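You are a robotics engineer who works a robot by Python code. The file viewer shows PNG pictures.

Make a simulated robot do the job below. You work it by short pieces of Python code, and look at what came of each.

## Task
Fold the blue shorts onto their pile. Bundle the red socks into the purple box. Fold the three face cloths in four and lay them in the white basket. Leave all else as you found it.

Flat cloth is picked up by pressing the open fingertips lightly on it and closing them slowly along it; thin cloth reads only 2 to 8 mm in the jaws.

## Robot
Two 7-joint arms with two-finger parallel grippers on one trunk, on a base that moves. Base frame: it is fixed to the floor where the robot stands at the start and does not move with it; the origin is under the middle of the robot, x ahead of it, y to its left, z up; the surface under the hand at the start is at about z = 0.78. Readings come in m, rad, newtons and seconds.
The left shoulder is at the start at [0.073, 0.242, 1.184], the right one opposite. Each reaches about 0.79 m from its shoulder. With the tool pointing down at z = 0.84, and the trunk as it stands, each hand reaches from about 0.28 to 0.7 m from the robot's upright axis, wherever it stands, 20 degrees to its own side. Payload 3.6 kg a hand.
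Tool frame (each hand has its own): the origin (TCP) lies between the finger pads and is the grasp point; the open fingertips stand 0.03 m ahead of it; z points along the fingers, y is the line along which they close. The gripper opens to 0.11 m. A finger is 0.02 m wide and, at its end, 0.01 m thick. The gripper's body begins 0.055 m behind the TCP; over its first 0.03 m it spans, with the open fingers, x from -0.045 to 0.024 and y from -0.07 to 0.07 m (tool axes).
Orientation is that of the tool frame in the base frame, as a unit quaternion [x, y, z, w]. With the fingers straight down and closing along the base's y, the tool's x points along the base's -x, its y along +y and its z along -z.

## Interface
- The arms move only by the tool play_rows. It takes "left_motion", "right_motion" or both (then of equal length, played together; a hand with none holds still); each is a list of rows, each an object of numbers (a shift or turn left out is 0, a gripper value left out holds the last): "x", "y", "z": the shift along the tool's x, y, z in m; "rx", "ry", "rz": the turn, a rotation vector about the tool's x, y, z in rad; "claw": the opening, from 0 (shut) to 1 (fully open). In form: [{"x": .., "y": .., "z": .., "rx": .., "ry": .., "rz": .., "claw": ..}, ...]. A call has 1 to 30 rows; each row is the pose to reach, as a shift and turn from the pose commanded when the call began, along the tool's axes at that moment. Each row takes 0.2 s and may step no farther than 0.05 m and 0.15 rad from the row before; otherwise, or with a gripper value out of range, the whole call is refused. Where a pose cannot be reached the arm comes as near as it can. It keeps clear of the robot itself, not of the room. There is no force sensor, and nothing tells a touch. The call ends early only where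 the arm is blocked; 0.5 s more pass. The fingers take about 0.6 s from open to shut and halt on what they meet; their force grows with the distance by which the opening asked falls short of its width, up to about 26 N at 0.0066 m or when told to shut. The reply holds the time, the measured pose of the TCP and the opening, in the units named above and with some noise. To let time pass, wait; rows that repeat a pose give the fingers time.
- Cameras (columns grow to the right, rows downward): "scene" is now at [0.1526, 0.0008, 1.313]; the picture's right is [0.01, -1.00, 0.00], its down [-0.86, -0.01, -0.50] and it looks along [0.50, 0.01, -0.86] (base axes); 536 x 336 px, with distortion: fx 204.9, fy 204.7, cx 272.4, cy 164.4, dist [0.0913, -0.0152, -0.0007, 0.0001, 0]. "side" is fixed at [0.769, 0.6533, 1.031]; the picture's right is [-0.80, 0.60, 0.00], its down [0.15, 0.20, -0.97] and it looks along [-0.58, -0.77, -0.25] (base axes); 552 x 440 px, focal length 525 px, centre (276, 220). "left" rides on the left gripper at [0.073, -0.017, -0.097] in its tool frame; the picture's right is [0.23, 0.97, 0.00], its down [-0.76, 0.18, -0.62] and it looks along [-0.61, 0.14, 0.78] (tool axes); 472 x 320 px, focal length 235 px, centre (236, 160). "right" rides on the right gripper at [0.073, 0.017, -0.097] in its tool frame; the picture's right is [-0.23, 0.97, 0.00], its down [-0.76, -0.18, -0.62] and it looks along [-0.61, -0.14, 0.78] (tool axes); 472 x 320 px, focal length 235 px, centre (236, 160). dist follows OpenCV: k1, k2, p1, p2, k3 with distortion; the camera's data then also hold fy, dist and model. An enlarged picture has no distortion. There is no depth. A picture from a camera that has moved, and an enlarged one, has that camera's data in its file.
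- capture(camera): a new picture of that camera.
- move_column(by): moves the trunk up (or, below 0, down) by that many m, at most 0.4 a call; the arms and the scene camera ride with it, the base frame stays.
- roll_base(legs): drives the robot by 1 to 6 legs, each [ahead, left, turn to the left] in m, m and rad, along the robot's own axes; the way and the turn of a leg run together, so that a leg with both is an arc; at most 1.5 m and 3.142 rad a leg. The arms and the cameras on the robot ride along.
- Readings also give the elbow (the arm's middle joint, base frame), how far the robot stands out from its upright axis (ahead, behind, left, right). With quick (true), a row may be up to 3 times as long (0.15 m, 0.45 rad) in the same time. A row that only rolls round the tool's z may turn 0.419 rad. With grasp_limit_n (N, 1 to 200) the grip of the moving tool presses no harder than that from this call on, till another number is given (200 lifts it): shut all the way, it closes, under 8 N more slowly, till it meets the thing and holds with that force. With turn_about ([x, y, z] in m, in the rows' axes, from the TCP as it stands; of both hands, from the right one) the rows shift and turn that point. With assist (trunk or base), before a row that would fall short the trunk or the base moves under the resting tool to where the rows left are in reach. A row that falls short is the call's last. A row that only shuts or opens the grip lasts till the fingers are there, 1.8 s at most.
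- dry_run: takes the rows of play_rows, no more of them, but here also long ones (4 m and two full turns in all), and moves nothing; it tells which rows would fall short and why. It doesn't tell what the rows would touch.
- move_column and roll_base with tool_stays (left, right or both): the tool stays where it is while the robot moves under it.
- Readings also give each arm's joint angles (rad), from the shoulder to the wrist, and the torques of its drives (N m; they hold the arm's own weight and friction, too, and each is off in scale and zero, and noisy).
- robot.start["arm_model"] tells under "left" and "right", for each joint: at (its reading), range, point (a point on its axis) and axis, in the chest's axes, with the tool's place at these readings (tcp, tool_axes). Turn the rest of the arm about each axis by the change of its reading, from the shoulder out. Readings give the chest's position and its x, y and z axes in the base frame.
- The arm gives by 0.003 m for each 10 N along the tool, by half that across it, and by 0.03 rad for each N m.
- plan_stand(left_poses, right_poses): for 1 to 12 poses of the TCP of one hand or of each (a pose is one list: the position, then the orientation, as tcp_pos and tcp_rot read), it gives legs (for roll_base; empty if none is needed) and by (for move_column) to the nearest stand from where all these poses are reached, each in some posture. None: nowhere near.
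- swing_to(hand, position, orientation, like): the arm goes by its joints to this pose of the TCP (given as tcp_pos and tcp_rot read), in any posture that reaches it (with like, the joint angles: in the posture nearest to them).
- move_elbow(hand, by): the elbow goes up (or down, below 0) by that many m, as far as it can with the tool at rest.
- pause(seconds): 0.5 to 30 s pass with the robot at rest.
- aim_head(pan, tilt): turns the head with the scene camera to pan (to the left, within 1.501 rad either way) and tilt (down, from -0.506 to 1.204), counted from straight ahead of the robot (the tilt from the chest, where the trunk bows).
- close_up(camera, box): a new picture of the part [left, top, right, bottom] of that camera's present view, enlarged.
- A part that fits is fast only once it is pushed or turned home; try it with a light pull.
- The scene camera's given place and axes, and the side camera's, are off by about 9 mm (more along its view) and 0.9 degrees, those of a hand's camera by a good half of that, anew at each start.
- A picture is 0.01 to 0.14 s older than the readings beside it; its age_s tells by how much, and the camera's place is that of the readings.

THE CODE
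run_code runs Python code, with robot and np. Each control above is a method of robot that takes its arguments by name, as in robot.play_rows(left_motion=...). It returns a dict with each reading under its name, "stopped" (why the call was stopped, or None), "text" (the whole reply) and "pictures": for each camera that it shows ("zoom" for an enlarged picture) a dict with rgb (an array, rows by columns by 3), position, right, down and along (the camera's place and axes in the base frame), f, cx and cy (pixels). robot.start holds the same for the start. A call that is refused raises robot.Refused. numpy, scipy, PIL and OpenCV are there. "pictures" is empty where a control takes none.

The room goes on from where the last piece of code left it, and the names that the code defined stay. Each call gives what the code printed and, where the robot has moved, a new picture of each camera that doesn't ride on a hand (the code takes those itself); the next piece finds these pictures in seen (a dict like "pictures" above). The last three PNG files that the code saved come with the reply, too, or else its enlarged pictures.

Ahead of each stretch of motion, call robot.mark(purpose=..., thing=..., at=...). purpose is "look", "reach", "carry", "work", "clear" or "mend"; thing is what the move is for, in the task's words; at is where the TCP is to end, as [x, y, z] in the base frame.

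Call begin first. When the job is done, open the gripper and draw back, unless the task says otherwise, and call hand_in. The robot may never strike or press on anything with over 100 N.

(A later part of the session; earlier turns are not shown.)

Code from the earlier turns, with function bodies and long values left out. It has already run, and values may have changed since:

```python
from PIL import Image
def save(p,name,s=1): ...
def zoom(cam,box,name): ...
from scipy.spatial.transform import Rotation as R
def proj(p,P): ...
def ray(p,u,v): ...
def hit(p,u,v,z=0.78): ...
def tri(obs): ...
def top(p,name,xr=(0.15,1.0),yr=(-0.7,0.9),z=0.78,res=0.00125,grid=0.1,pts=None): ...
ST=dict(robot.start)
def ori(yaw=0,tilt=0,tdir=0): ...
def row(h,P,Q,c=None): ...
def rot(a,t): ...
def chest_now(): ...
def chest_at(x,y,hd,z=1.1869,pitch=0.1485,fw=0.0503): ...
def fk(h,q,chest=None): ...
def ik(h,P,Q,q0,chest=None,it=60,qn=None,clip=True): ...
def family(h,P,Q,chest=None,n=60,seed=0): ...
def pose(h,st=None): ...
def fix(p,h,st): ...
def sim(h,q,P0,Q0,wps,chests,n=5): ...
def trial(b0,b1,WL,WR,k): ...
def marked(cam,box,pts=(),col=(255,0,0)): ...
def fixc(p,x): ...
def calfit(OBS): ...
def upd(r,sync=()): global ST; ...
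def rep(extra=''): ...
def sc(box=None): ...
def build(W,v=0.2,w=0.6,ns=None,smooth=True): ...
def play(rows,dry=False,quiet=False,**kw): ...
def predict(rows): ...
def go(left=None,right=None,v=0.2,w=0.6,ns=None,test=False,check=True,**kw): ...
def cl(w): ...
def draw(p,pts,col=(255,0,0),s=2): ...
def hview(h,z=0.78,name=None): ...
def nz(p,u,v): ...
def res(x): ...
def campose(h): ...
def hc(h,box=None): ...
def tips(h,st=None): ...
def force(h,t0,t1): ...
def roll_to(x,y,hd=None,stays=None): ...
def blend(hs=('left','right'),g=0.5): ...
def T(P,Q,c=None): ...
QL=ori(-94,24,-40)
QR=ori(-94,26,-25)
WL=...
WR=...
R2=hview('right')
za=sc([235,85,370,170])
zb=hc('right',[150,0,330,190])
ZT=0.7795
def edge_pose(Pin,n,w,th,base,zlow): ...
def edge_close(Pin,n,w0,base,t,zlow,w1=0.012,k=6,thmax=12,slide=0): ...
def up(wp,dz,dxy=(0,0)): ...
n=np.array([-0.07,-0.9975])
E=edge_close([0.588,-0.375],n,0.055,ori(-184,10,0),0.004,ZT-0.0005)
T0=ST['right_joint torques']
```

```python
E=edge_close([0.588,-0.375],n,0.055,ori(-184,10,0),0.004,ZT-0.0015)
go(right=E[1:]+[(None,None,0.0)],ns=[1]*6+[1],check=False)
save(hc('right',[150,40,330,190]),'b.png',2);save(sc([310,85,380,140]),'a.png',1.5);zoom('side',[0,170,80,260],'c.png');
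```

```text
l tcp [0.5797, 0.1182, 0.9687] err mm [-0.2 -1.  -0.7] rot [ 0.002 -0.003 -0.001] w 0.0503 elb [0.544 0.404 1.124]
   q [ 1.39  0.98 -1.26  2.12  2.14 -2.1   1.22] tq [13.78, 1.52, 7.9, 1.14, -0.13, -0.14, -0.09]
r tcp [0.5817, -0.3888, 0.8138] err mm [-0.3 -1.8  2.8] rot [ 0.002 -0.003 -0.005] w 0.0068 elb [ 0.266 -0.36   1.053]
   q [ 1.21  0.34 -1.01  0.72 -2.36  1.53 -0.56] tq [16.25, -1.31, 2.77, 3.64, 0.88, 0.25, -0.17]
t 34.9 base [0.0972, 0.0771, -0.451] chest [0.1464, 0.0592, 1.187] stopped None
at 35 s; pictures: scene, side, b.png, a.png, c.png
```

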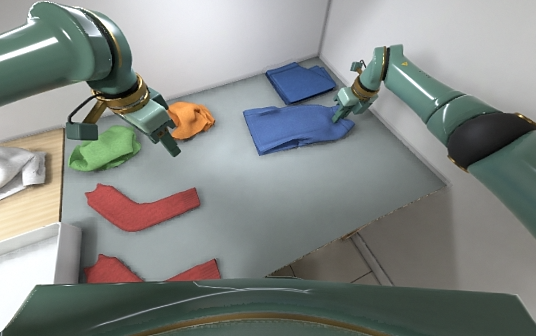

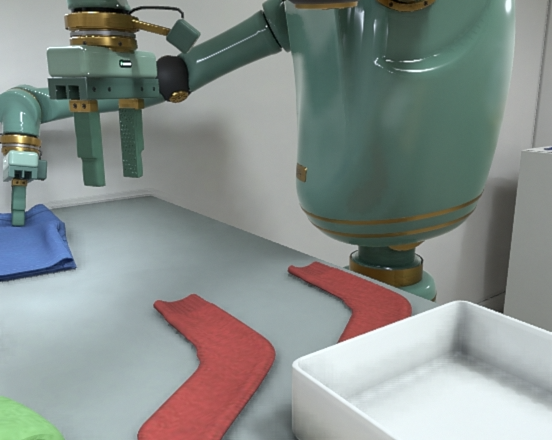

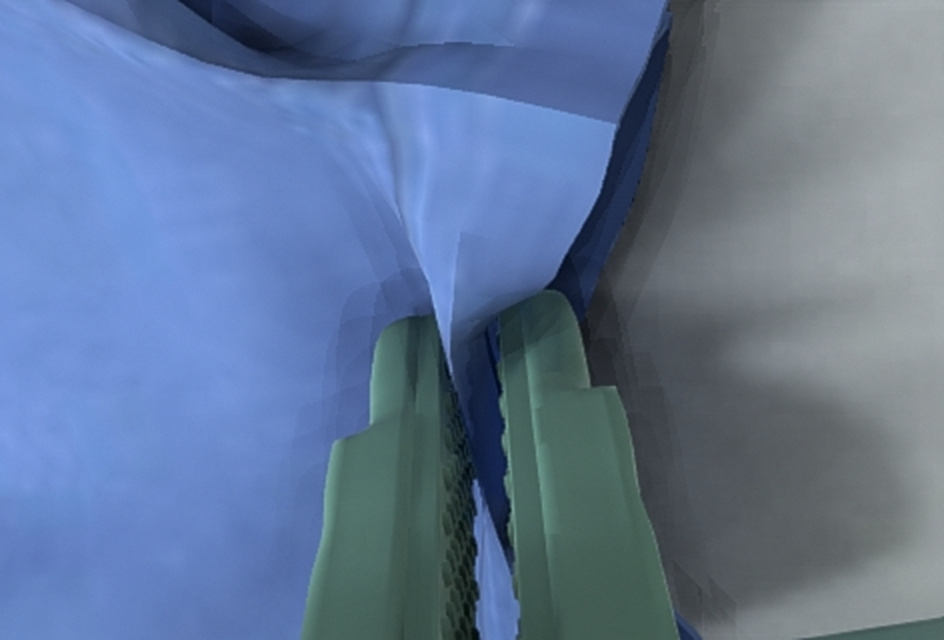

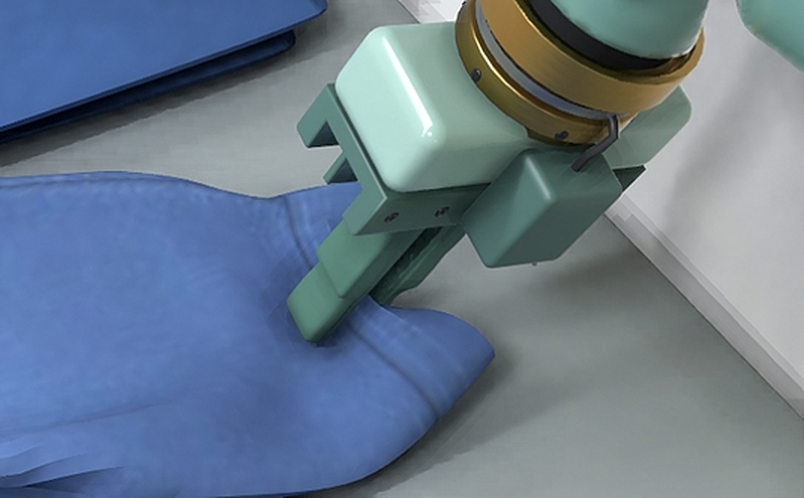

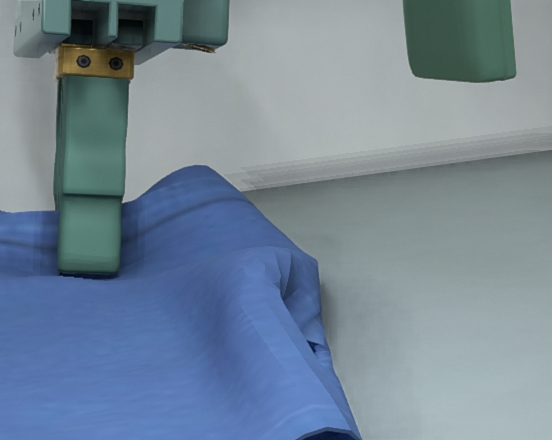

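```python
robot.mark(purpose='work',thing='blue shorts',at=[0.61,-0.09,0.85])
go(right=[T([0.589,-0.365,0.815],ori(-184,10,20)),T([0.592,-0.325,0.865],ori(-184,8,0)),T([0.596,-0.275,0.895],ori(-184,10,-30))],v=0.14)
save(hc('right'),'b.png',2);save(sc([235,70,380,170]),'a.png',2);zoom('side',[0,110,130,290],'c.png');
```

```text
dry 8 rows: every row is in reach
l tcp [0.58, 0.1182, 0.9685] err mm [ 0.  -1.  -0.9] rot [ 0.004  0.    -0.001] w 0.0503 elb [0.544 0.404 1.124]
   q [ 1.39  0.98 -1.26  2.12  2.14 -2.1   1.22] tq [13.57, 2.16, 7.96, 1.2, -0.1, -0.06, -0.09]
r tcp [0.5923, -0.271, 0.9259] err mm [0.8 1.4 1.4] rot [ 0.004 -0.     0.002] w 0.0044 elb [ 0.295 -0.365  1.119]
   q [ 1.49  0.33 -1.43  1.28 -2.49  1.78  0.  ] tq [19.08, -0.37, 6.81, 1.44, -0.01, -0.2, -0.21]
t 37.0 base [0.0972, 0.0771, -0.451] chest [0.1468, 0.0592, 1.1871] stopped None
at 37 s; pictures: scene, side, b.png, a.png, c.png
```

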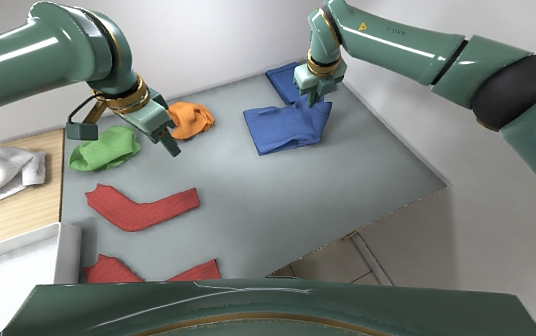

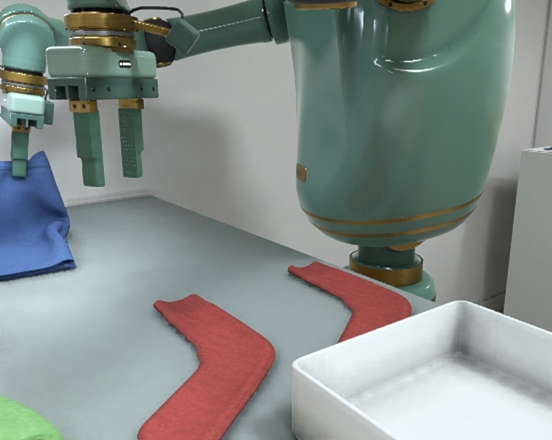

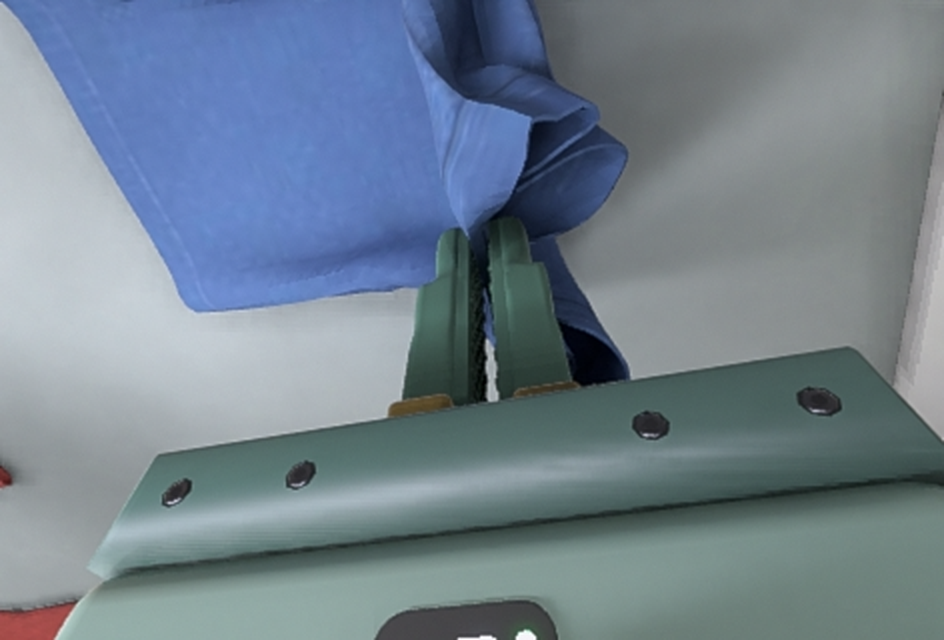

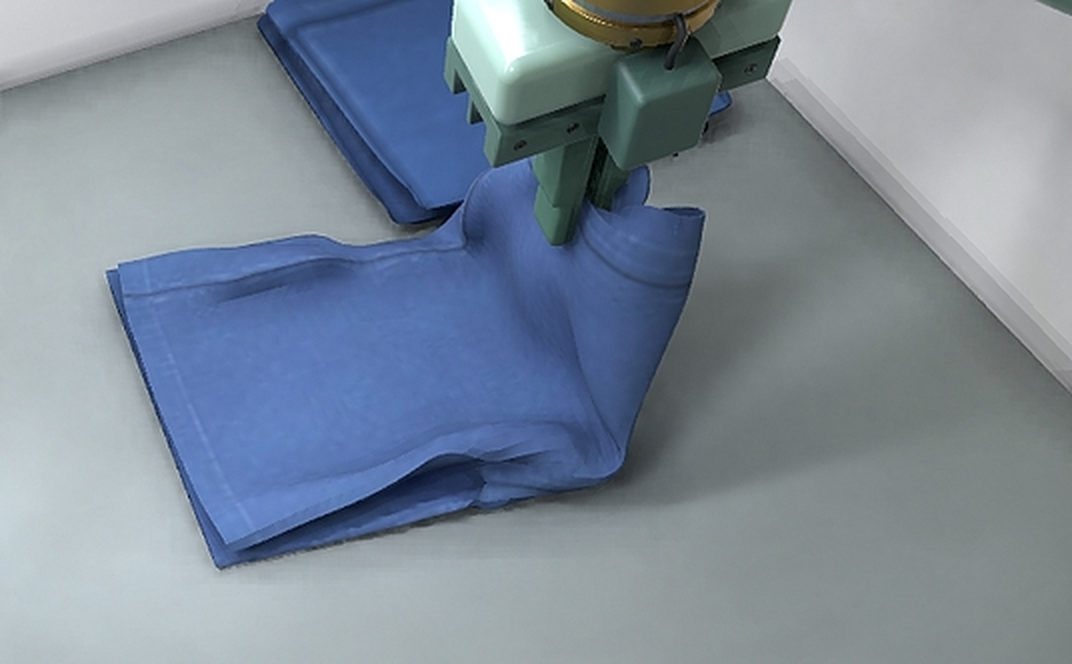

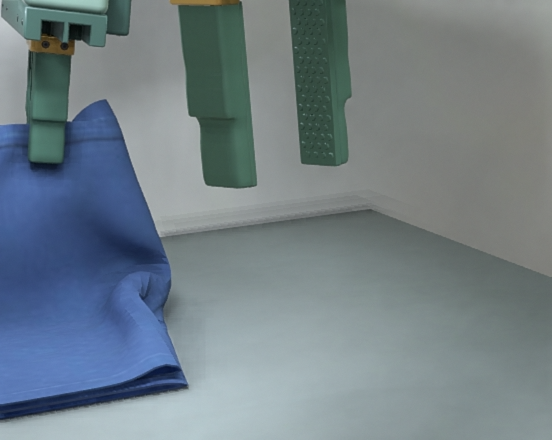

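```python
def lean(base,deg,tdir):
    a=np.radians(tdir);return R.from_rotvec(np.array([np.sin(a),-np.cos(a),0])*np.radians(deg))*base
B=ori(-184,15,-4)
WR=[T([0.601,-0.215,0.905],lean(B,15,-94)),T([0.605,-0.155,0.88],lean(B,30,-94)),T([0.608,-0.115,0.842],lean(B,40,-94)),T([0.609,-0.10,0.818],lean(B,42,-94))]
WL=[([0.56,0.17,0.975],ori(-50),None),([0.54,0.22,0.98],ori(-40),None),([0.52,0.26,0.98],ori(-30),None),([0.51,0.27,0.98],ori(-26),None)]
go(left=WL,right=WR,test=True)
go(left=WL,right=WR,v=0.15)
save(hc('right'),'b.png',2);za=sc([215,70,360,170]);save(za,'a.png',2);zoom('side',[0,170,130,300],'c.png');
```

```text
pred l [ 1.306  1.62  -1.232  2.513  2.098 -1.828  1.472] elbow end [0.419 0.544 1.188] ymin 0.430 zmin 1.135 err 0.001 marg 0.00
pred r [ 1.386 -0.401 -1.989  0.71  -2.862  1.949  0.259] elbow end [ 0.355 -0.147  1.083] ymin -0.351 zmin 1.083 err 0.050 marg 0.00
dry 8 rows: right hand would fall short: row 8 (row 8: joint 2, 5 at its end (1 is at the shoulder); short by 0.018 m and 0.017 rad; the last pose is in reach with the trunk moved by -0.2 m; with assist the robot looks for a place from which the rows are in reach)
dry 10 rows: right hand would fall short: row 10 (row 10: joint 2, 5 at its end (1 is at the shoulder); short by 0.019 m and 0.017 rad; the last pose is in reach with the trunk moved by -0.2 m; with assist the robot looks for a place from which the rows are in reach)
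pred l [ 1.308  1.62  -1.233  2.513  2.098 -1.828  1.472] elbow end [0.419 0.544 1.188] ymin 0.422 zmin 1.132 err 0.001 marg 0.00
pred r [ 1.386 -0.401 -1.989  0.71  -2.862  1.949  0.259] elbow end [ 0.355 -0.147  1.083] ymin -0.356 zmin 1.083 err 0.050 marg 0.00
Traceback (most recent call last):
  File "code33", line 8, in <module>
    go(left=WL,right=WR,v=0.15)
    ~~^^^^^^^^^^^^^^^^^^^^^^^^^
  File "code17", line 51, in go
    if check and not play(rows,dry=True):predict(rows);raise RuntimeError('not in reach')
                                                       ^^^^^^^^^^^^^^^^^^^^^^^^^^^^^^^^^^
RuntimeError: not in reach
at 37 s; pictures: scene, side
```

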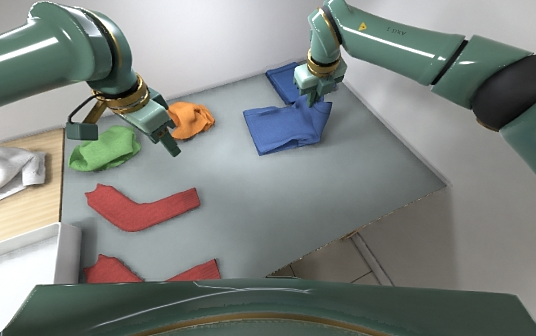

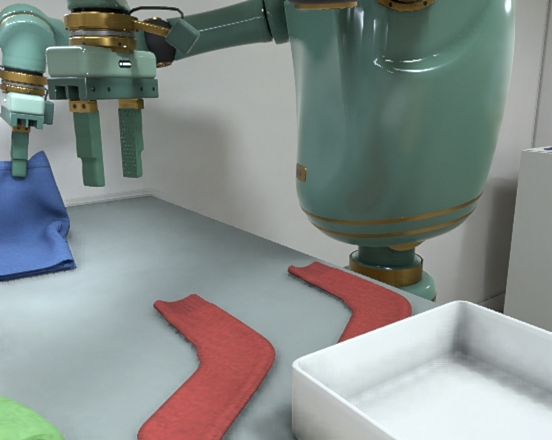

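```python
roll_to(0.10,0.08,13,stays='right')
blend(g=0.7)
go(right=WR,test=True)
za=sc([330,70,480,190]);save(za,'a.png',2)
```

```text
l tcp [0.4531, 0.4135, 0.9678] err mm [ 2.4 -6.5 -1.6] rot [ 0.003  0.    -0.002] w 0.0503 elb [0.245 0.615 1.128]
   q [ 1.39  0.98 -1.26  2.12  2.14 -2.1   1.22] tq [13.92, 1.81, 7.86, 0.76, -0.1, -0.04, -0.13]
r tcp [0.5919, -0.2732, 0.9258] err mm [ 0.4 -0.8  1.3] rot [ 0.006  0.001 -0.006] w 0.0044 elb [ 0.336 -0.429  1.17 ]
   q [ 1.23  1.52 -1.31  2.04 -2.33  1.59  0.39] tq [8.52, 5.29, 6.6, 0.86, -0.04, -0.21, -0.19]
t 43.0 base [0.1005, 0.0851, 0.225] chest [0.1544, 0.0961, 1.1853] stopped None [0.0025058702828359945, 0.0032569110222802353, 0.6778928027592629]
pred r [ 1.563  0.512 -2.052  1.733 -2.862  2.24   0.753] elbow end [ 0.528 -0.2    1.125] ymin -0.417 zmin 1.125 err 0.003 marg 0.00
dry 8 rows: every row is in reach
at 43 s; pictures: scene, side, a.png
```

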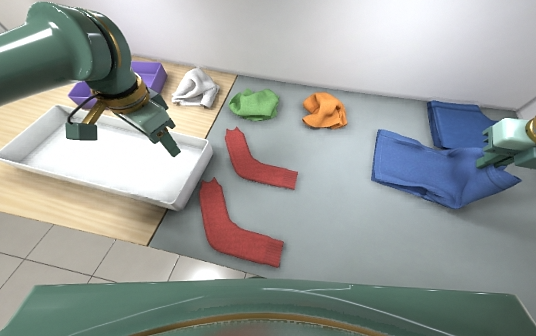

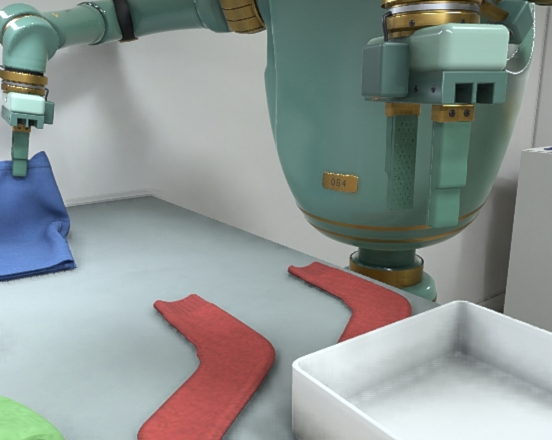

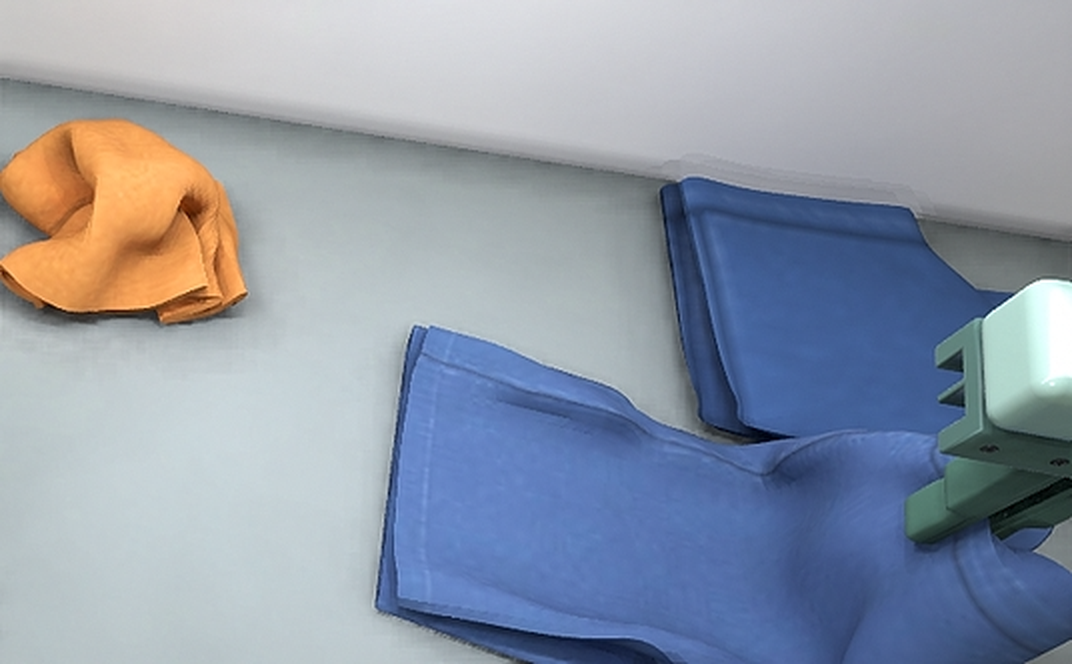

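```python
S2=sc();Sbox=sc([0,40,240,220]);Sor=sc([290,80,365,135]);Sgr=sc([215,78,295,130]);Swh=sc([155,58,235,112])
go(right=WR,v=0.14)
save(hc('right'),'b.png',2);za=sc([345,100,480,200]);save(za,'a.png',2);zoom('side',[0,170,130,300],'c.png');
```

```text
dry 11 rows: every row is in reach
l tcp [0.4533, 0.4138, 0.9677] err mm [ 0.9 -1.6 -0.6] rot [-0.002 -0.001 -0.004] w 0.0503 elb [0.246 0.613 1.127]
   q [ 1.38  0.98 -1.26  2.12  2.14 -2.1   1.22] tq [12.9, 2.26, 7.48, 0.73, -0.14, -0.01, -0.14]
r tcp [0.603, -0.0801, 0.8398] err mm [0.4 0.  0.3] rot [ 0.001  0.002 -0.004] w 0.0045 elb [ 0.535 -0.185  1.148]
   q [ 1.65  0.46 -2.18  1.73 -2.69  2.09  0.88] tq [16.28, 0.93, 5.29, 0.62, -0.22, 0.17, -0.15]
t 45.7 base [0.1005, 0.0851, 0.225] chest [0.1544, 0.0966, 1.1857] stopped None
at 46 s; pictures: scene, side, b.png, a.png, c.png
```

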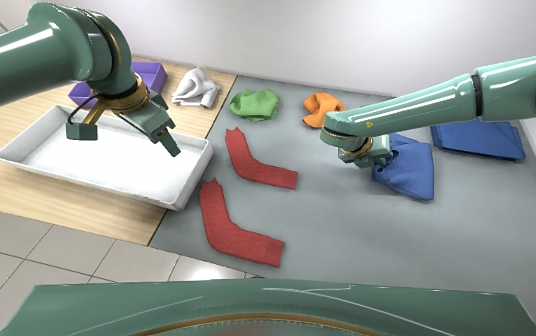

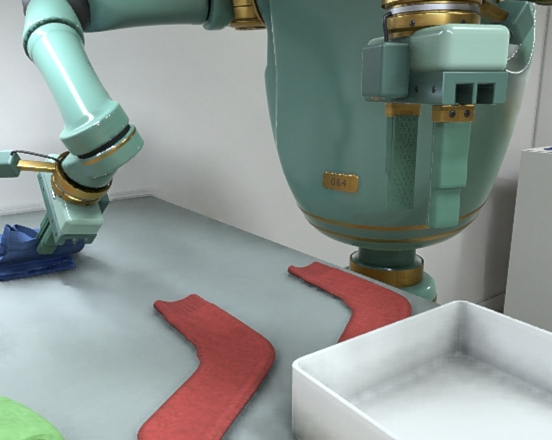

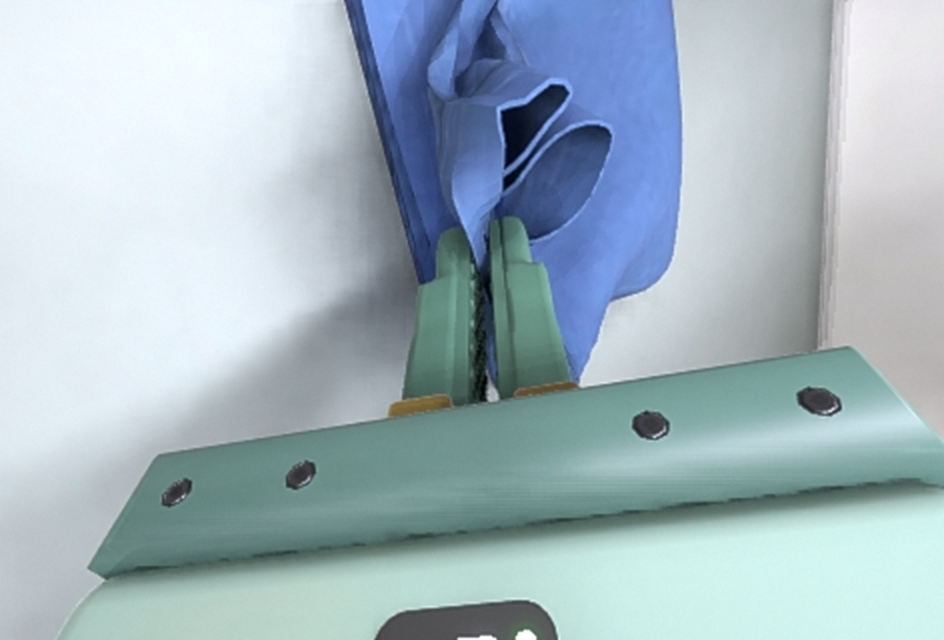

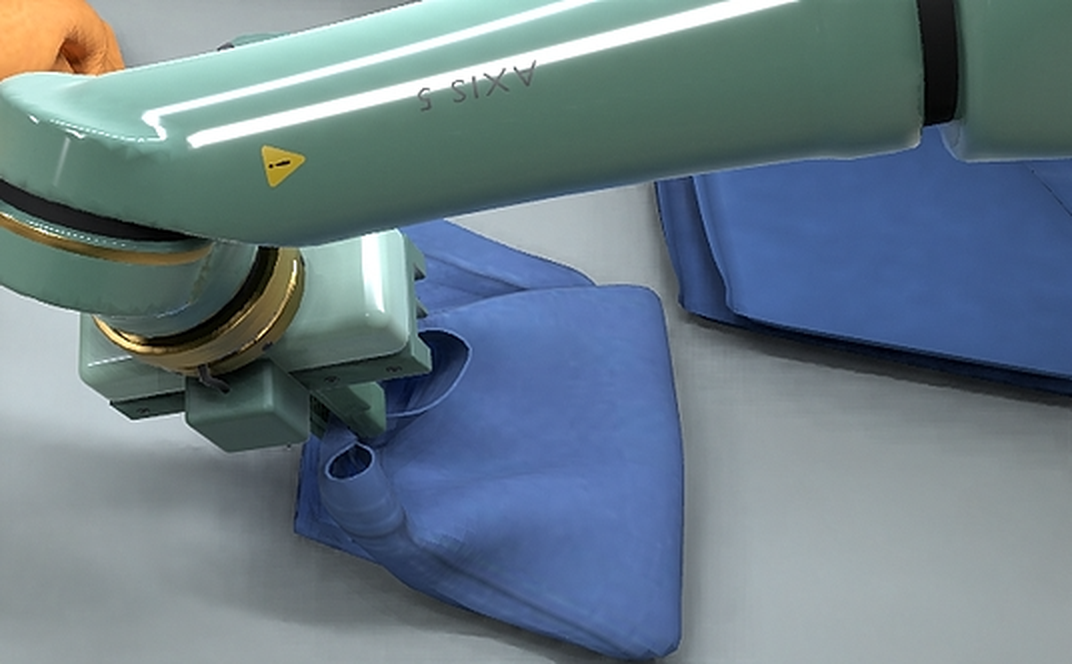

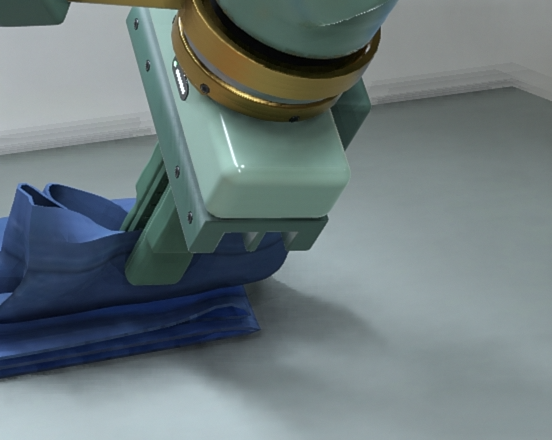

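```python
print(hit(za,340,225,0.80),hit(za,330,150,0.795),hit(za,340,320,0.80))
Qe=lean(B,42,-94)
robot.mark(purpose='clear',thing='blue shorts',at=[0.61,-0.05,0.88])
WR=[T([0.609,-0.094,0.816],Qe,cl(0.022)),T([0.612,-0.055,0.813],Qe,cl(0.026)),T([0.612,-0.035,0.845],lean(B,34,-94),cl(0.04)),T([0.615,-0.10,0.90],lean(B,12,-94),cl(0.06)),T([0.62,-0.20,0.885],lean(ori(-184,6,0),10,86),cl(0.07))]
go(right=WR,v=[0.04,0.08,0.15,0.22,0.22],ns=[2,0,0,0,0])
R3=hview('right');za=sc([345,100,480,215]);save(za,'a.png',2);zoom('side',[0,170,130,300],'c.png');
```

```text
[ 0.636 -0.242  0.8  ] [ 0.722 -0.247  0.795] [ 0.544 -0.231  0.8  ]
dry 15 rows: every row is in reach
l tcp [0.4532, 0.4135, 0.9678] err mm [ 0.8 -1.9 -0.5] rot [-0.001  0.001 -0.004] w 0.0503 elb [0.25  0.615 1.126]
   q [ 1.38  0.98 -1.26  2.12  2.14 -2.1   1.22] tq [13.52, 2.23, 7.97, 1.27, -0.11, -0.07, -0.11]
r tcp [0.6183, -0.2038, 0.9174] err mm [1.8 1.4 3.1] rot [0.002 0.    0.001] w 0.0705 elb [ 0.377 -0.41   1.172]
   q [ 1.61  1.39 -1.72  1.92 -2.    1.34  0.46] tq [9.79, 0.59, 6.48, 0.45, 0.17, -0.34, -0.29]
t 50.3 base [0.1005, 0.0851, 0.225] chest [0.1522, 0.0966, 1.1868] stopped None
at 50 s; pictures: scene, side, r.png, a.png, c.png
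```

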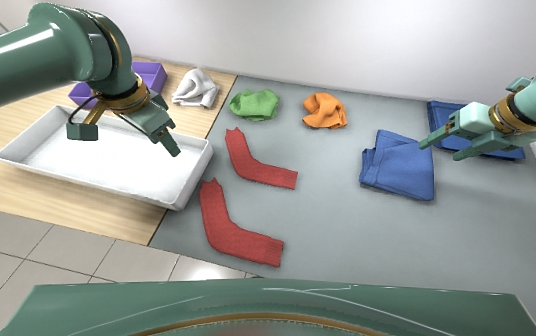

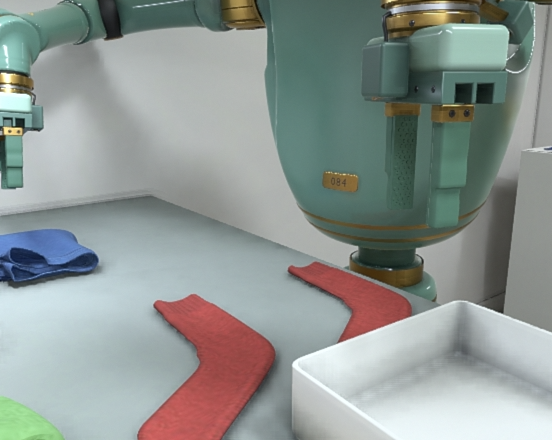

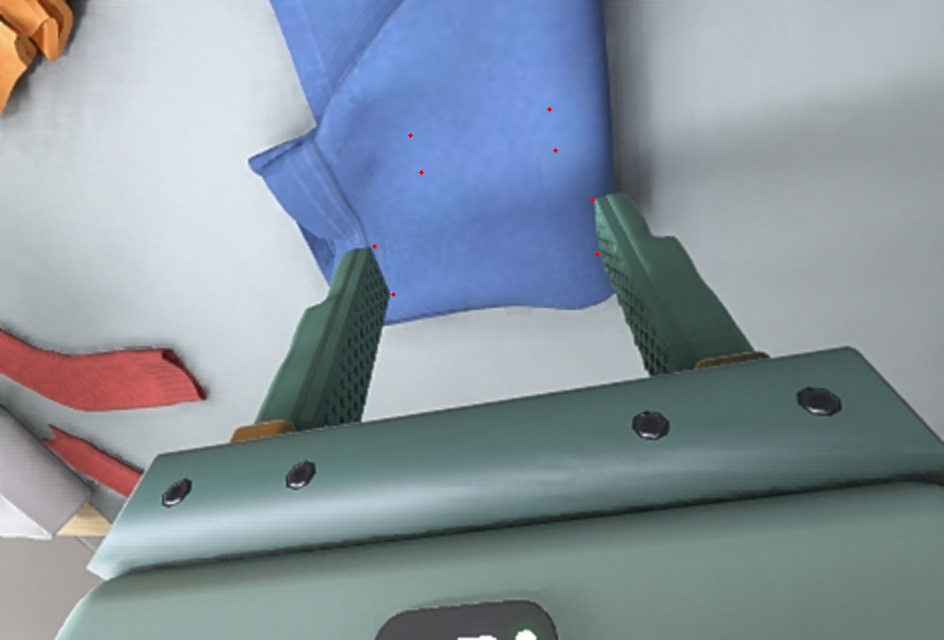

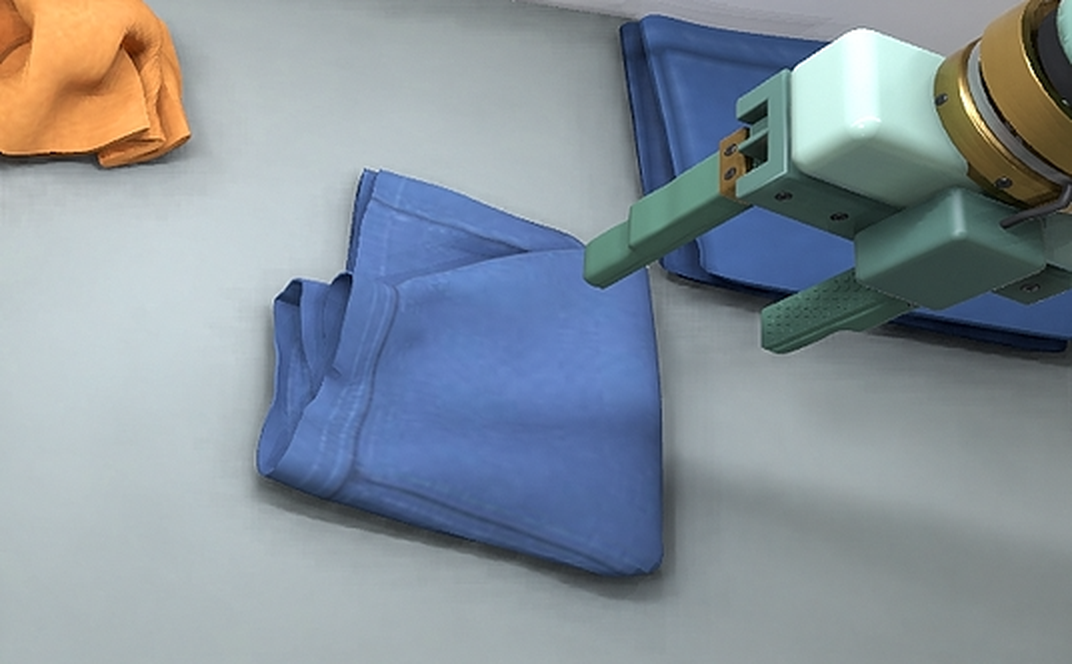

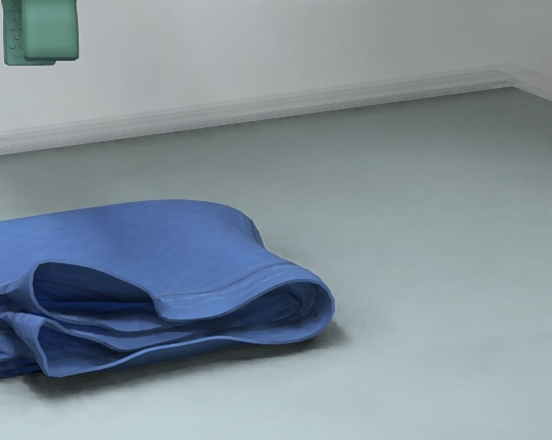

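```python
blend(('right',),0.5)
top(R3,'t.png',xr=(0.48,0.8),yr=(-0.32,0.0),res=0.0005,grid=0.05,z=0.80)
n=np.array([-0.087,-0.996]);B2=ori(-185,0,0)
E=edge_close([0.634,-0.186],n,0.068,B2,0.011,ZT-0.0005,w1=0.02,k=3,thmax=28)
robot.mark(purpose='reach',thing='blue shorts',at=E[0][0].tolist())
go(right=[up(E[0],0.045),up(E[0],0.012),E[0]],v=[0.15,0.1,0.04])
save(hc('right',[130,20,350,210]),'b.png',2);zoom('side',[0,170,110,300],'c.png');
```

```text
dry 7 rows: every row is in reach
l tcp [0.4526, 0.4136, 0.9681] err mm [ 0.2 -1.8 -0.2] rot [-0.002 -0.001 -0.004] w 0.0503 elb [0.249 0.614 1.126]
   q [ 1.39  0.98 -1.26  2.12  2.14 -2.1   1.22] tq [12.53, 2.44, 7.73, 0.67, -0.17, -0.04, -0.21]
r tcp [0.6299, -0.2243, 0.8157] err mm [-0.8 -0.4  1.1] rot [-0.005 -0.001 -0.001] w 0.0685 elb [ 0.412 -0.383  1.14 ]
   q [ 1.46  1.23 -1.83  1.63 -1.89  1.16  0.37] tq [9.87, 2.5, 4.93, -0.03, -0.15, -0.34, -0.26]
t 52.2 base [0.1005, 0.0851, 0.225] chest [0.1534, 0.0954, 1.1854] stopped None
at 52 s; pictures: scene, side, t.png, b.png, c.png
```

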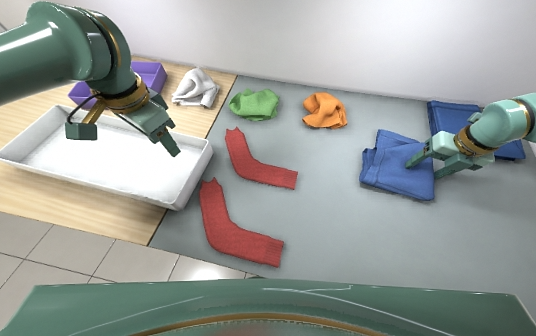

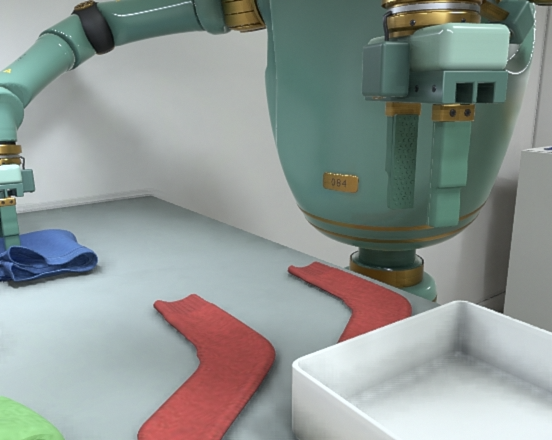

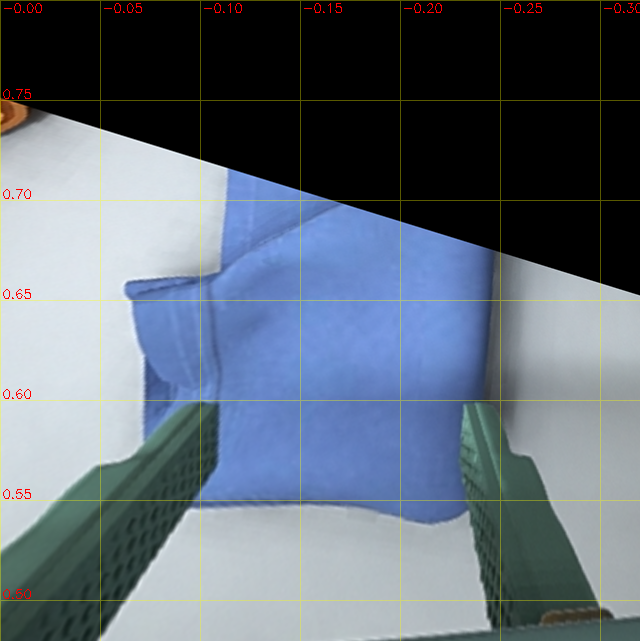

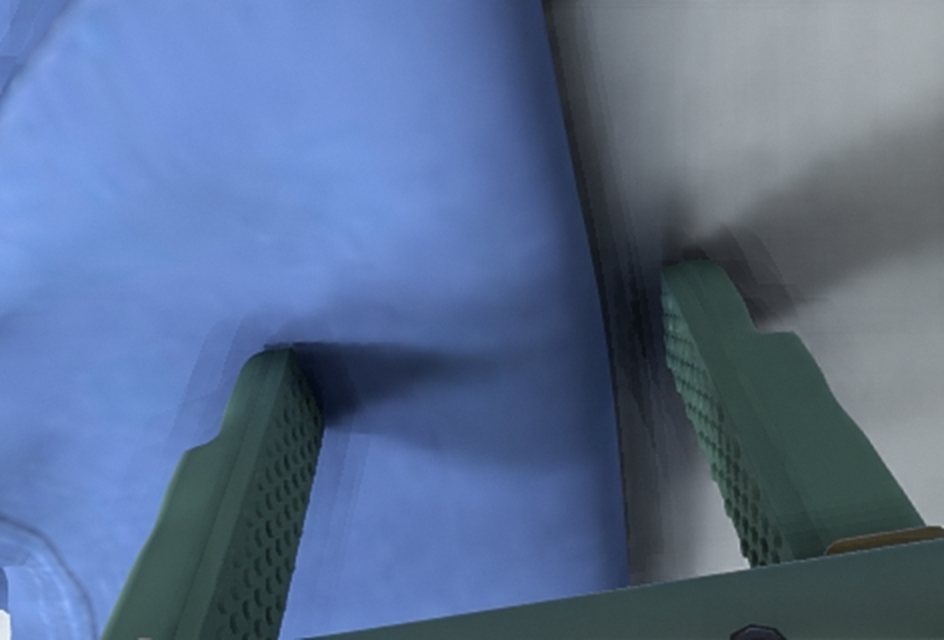

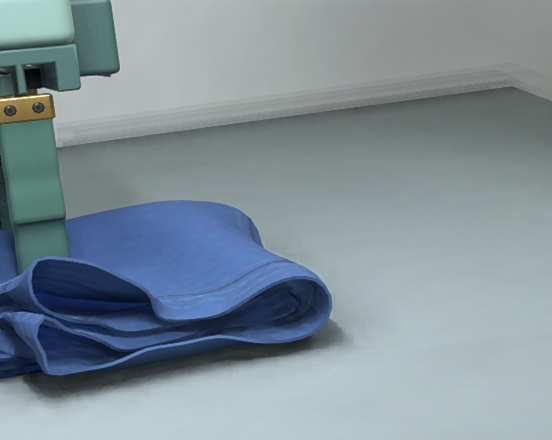

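```python
E=edge_close([0.634,-0.186],n,0.066,B2,0.0085,ZT-0.001,w1=0.02,k=4,thmax=25)
go(right=E+[(None,None,0.0)],ns=[1]*6,check=False)
save(hc('right',[130,20,350,210]),'b.png',2);za=sc([345,100,480,215]);save(za,'a.png',2)
```

```text
l tcp [0.4537, 0.414, 0.9686] err mm [ 1.3 -1.4  0.3] rot [-0.002 -0.001 -0.004] w 0.0503 elb [0.249 0.614 1.126]
   q [ 1.39  0.98 -1.26  2.12  2.14 -2.1   1.22] tq [13.66, 2.2, 8.18, 0.89, -0.14, 0.0, -0.09]
r tcp [0.6305, -0.2062, 0.8162] err mm [-1.8 -1.   4.1] rot [-0.008 -0.008 -0.005] w 0.0136 elb [ 0.402 -0.388  1.137]
   q [ 1.38  1.25 -1.75  1.6  -1.66  1.03  0.25] tq [7.37, 0.09, 3.14, 2.79, 0.8, 0.26, -0.08]
t 54.2 base [0.1006, 0.0851, 0.225] chest [0.1534, 0.0952, 1.1854] stopped None
at 54 s; pictures: scene, side, b.png, a.png
```

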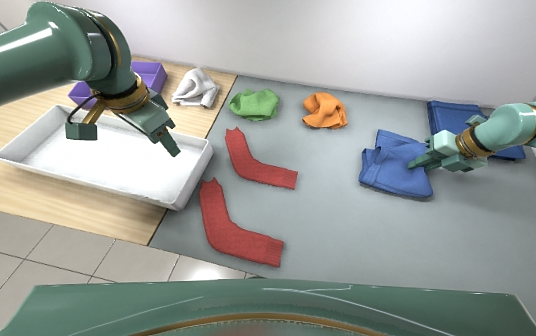

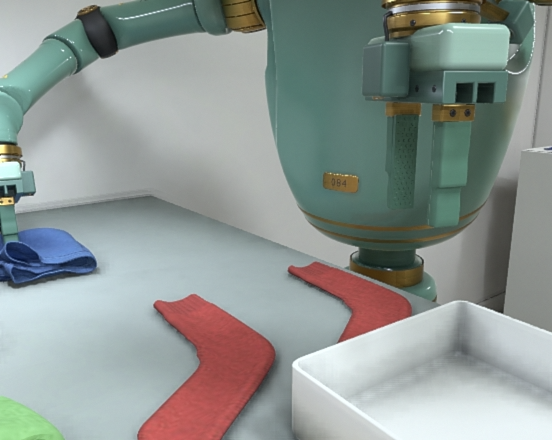

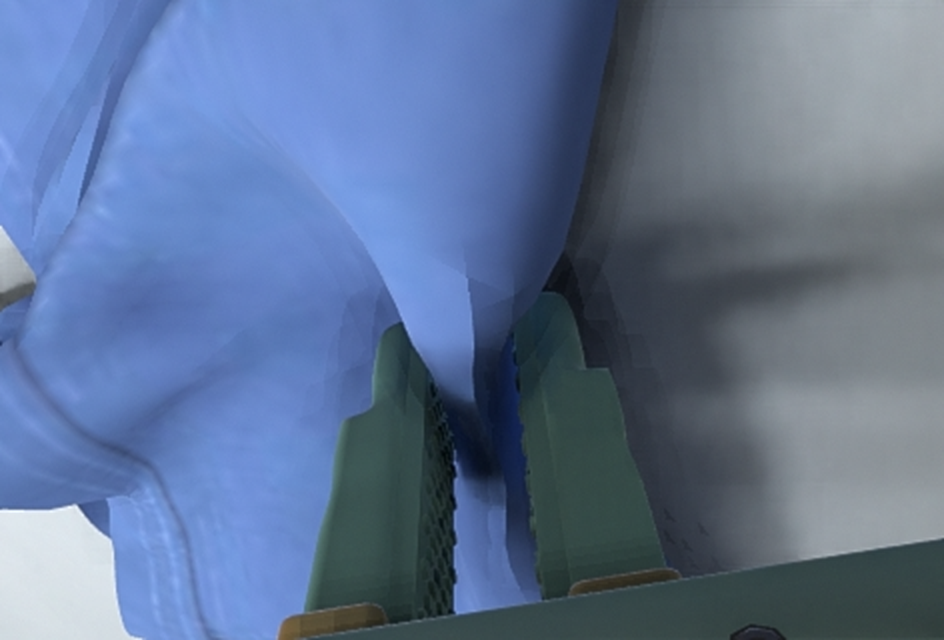

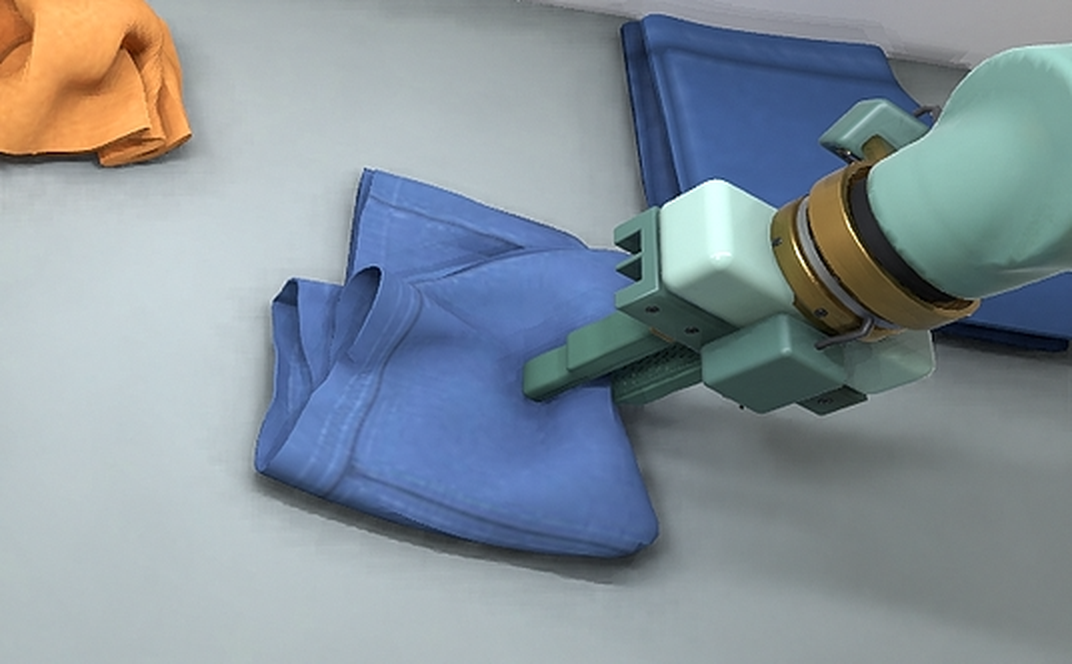

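```python
def PK(yaw,l):return lean(ori(yaw),l,yaw+270)
robot.mark(purpose='carry',thing='blue shorts',at=[0.74,-0.352,0.84])
WR=[T([0.634,-0.185,0.825],PK(-185,28)),T([0.638,-0.17,0.89],PK(-185,42)),T([0.655,-0.19,0.955],PK(-198,50)),T([0.71,-0.28,0.975],PK(-238,52)),T([0.77,-0.352,0.975],PK(-270,54))]
go(right=WR,test=True)
go(right=WR,v=[0.1,0.15,0.18,0.2,0.18],w=0.6)
save(hc('right'),'b.png',2);za=sc([400,50,536,190]);save(za,'a.png',2)
```

```text
pred r [ 1.343  1.569 -1.444  1.739 -2.45   0.608  2.269] elbow end [ 0.324 -0.434  1.175] ymin -0.442 zmin 1.139 err 0.000 marg 0.41
dry 19 rows: every row is in reach
dry 19 rows: every row is in reach
l tcp [0.4539, 0.4139, 0.9683] err mm [ 1.5 -1.5  0. ] rot [-0.001  0.001 -0.004] w 0.0503 elb [0.249 0.614 1.126]
   q [ 1.39  0.98 -1.26  2.12  2.14 -2.1   1.22] tq [13.62, 2.06, 7.84, 0.85, -0.09, 0.01, -0.15]
r tcp [0.745, -0.3509, 0.993] err mm [-0.7  1.1  0.4] rot [ 0.001 -0.001  0.001] w 0.0098 elb [ 0.323 -0.433  1.176]
   q [ 1.23  1.57 -1.33  1.74 -2.45  0.61  2.27] tq [9.69, 6.41, 8.01, 0.48, -0.27, -0.67, -0.06]
t 58.3 base [0.1005, 0.0851, 0.225] chest [0.1536, 0.0968, 1.1864] stopped None
at 59 s; pictures: scene, side, b.png, a.png
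```

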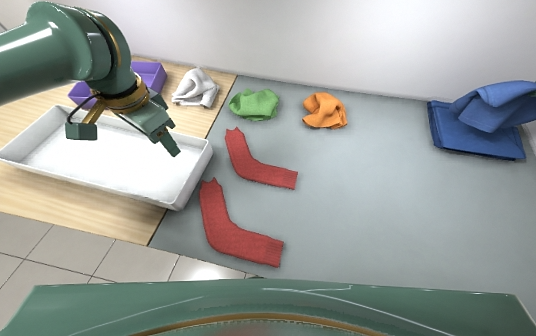

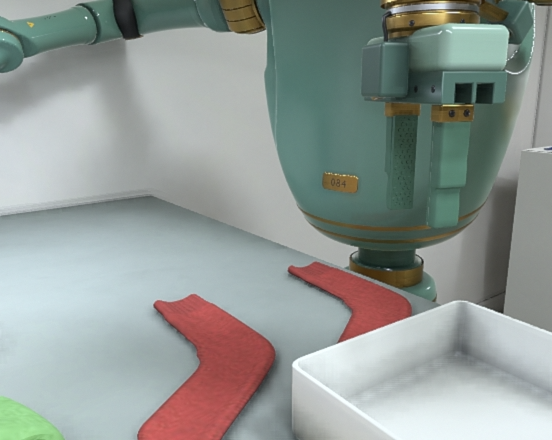

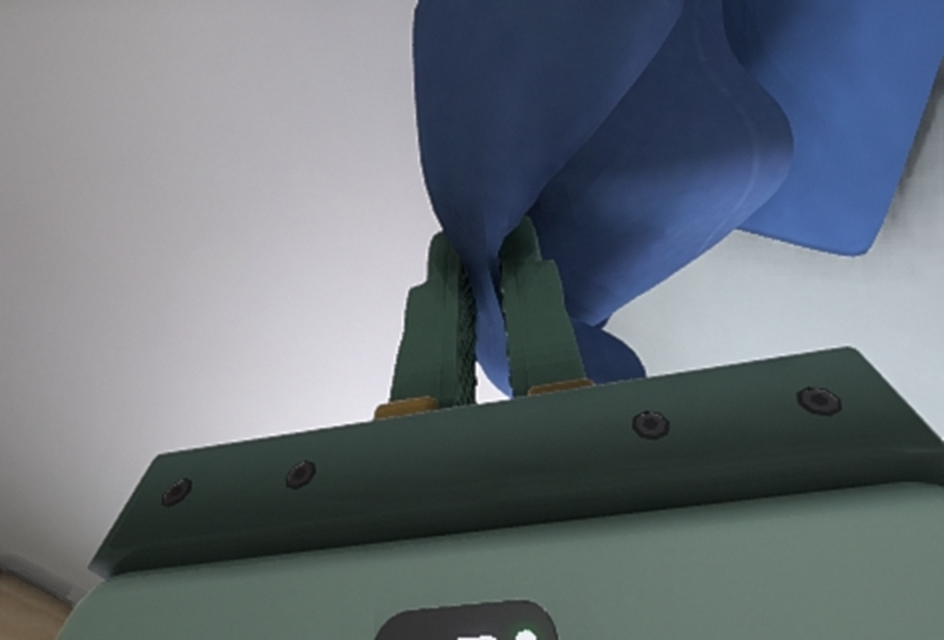

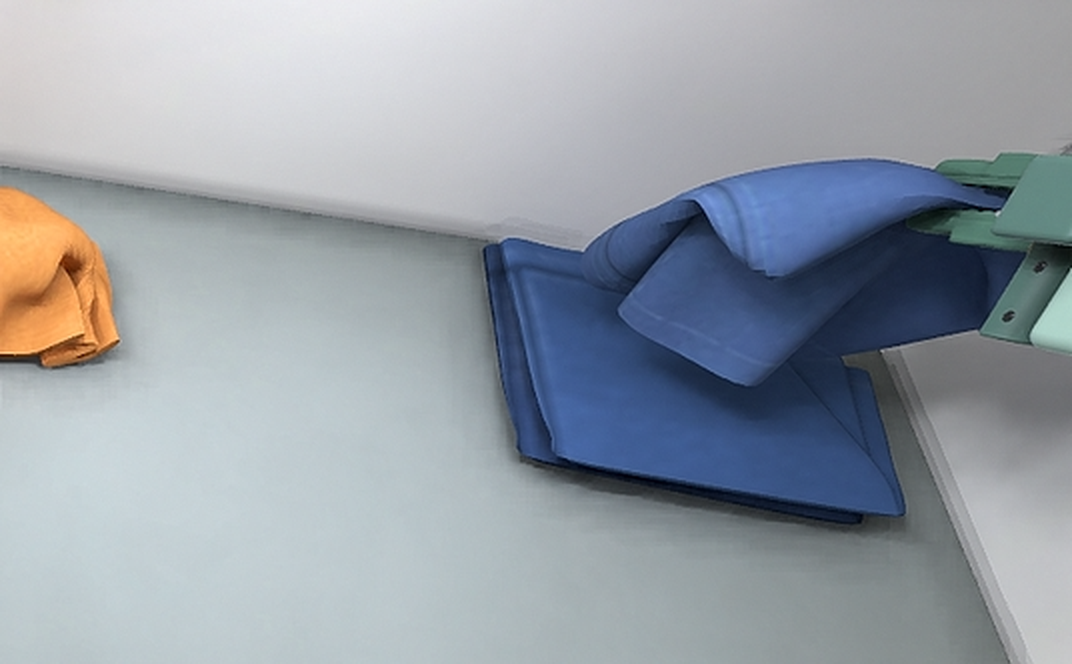

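```python
Rh=hc('right')
def epi(pa,uv,pb,zs=np.arange(0.80,0.98,0.02)):
    return [hit(pa,uv[0],uv[1],z) for z in zs]
pts=epi(za,(375,192),Rh);pts2=epi(za,(309,156),Rh);pts3=epi(za,(292,135),Rh)
for a,b,c in zip(pts,pts2,pts3):print(a,proj(Rh,a)*2,b,proj(Rh,b)*2,c)
Image.fromarray(draw(Rh,pts+pts2)).save('b.png')
print(tri([(za,375,192),(Rh,793/2,150/2)]))
```

```text
[ 0.806 -0.404  0.8  ] [719.235 -54.868] [ 0.853 -0.333  0.8  ] [635.358 103.768] [ 0.889 -0.317  0.8  ]
[ 0.785 -0.384  0.82 ] [734.443   6.919] [ 0.83  -0.315  0.82 ] [645.83  150.027] [ 0.865 -0.3    0.82 ]
[ 0.763 -0.364  0.84 ] [751.275  75.309] [ 0.807 -0.298  0.84 ] [657.355 200.936] [ 0.84  -0.284  0.84 ]
[ 0.742 -0.343  0.86 ] [770.008 151.42 ] [ 0.783 -0.281  0.86 ] [670.101 257.234] [ 0.815 -0.267  0.86 ]
[ 0.72  -0.323  0.88 ] [790.981 236.637] [ 0.76  -0.263  0.88 ] [684.271 319.824] [ 0.791 -0.25   0.88 ]
[ 0.699 -0.303  0.9  ] [814.624 332.699] [ 0.737 -0.246  0.9  ] [700.118 389.824] [ 0.766 -0.233  0.9  ]
[ 0.677 -0.283  0.92 ] [841.481 441.816] [ 0.713 -0.229  0.92 ] [717.959 468.631] [ 0.741 -0.217  0.92 ]
[ 0.656 -0.263  0.94 ] [872.253 566.845] [ 0.69  -0.211  0.94 ] [738.196 558.02 ] [ 0.716 -0.2    0.94 ]
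[ 0.634 -0.243  0.96 ] [907.866 711.539] [ 0.667 -0.194  0.96 ] [761.345 660.275] [ 0.692 -0.183  0.96 ]
(array([ 0.737, -0.343,  0.86 ]), [0.003426779008569952, 0.0034267790085697218])
at 60 s; pictures: b.png
```

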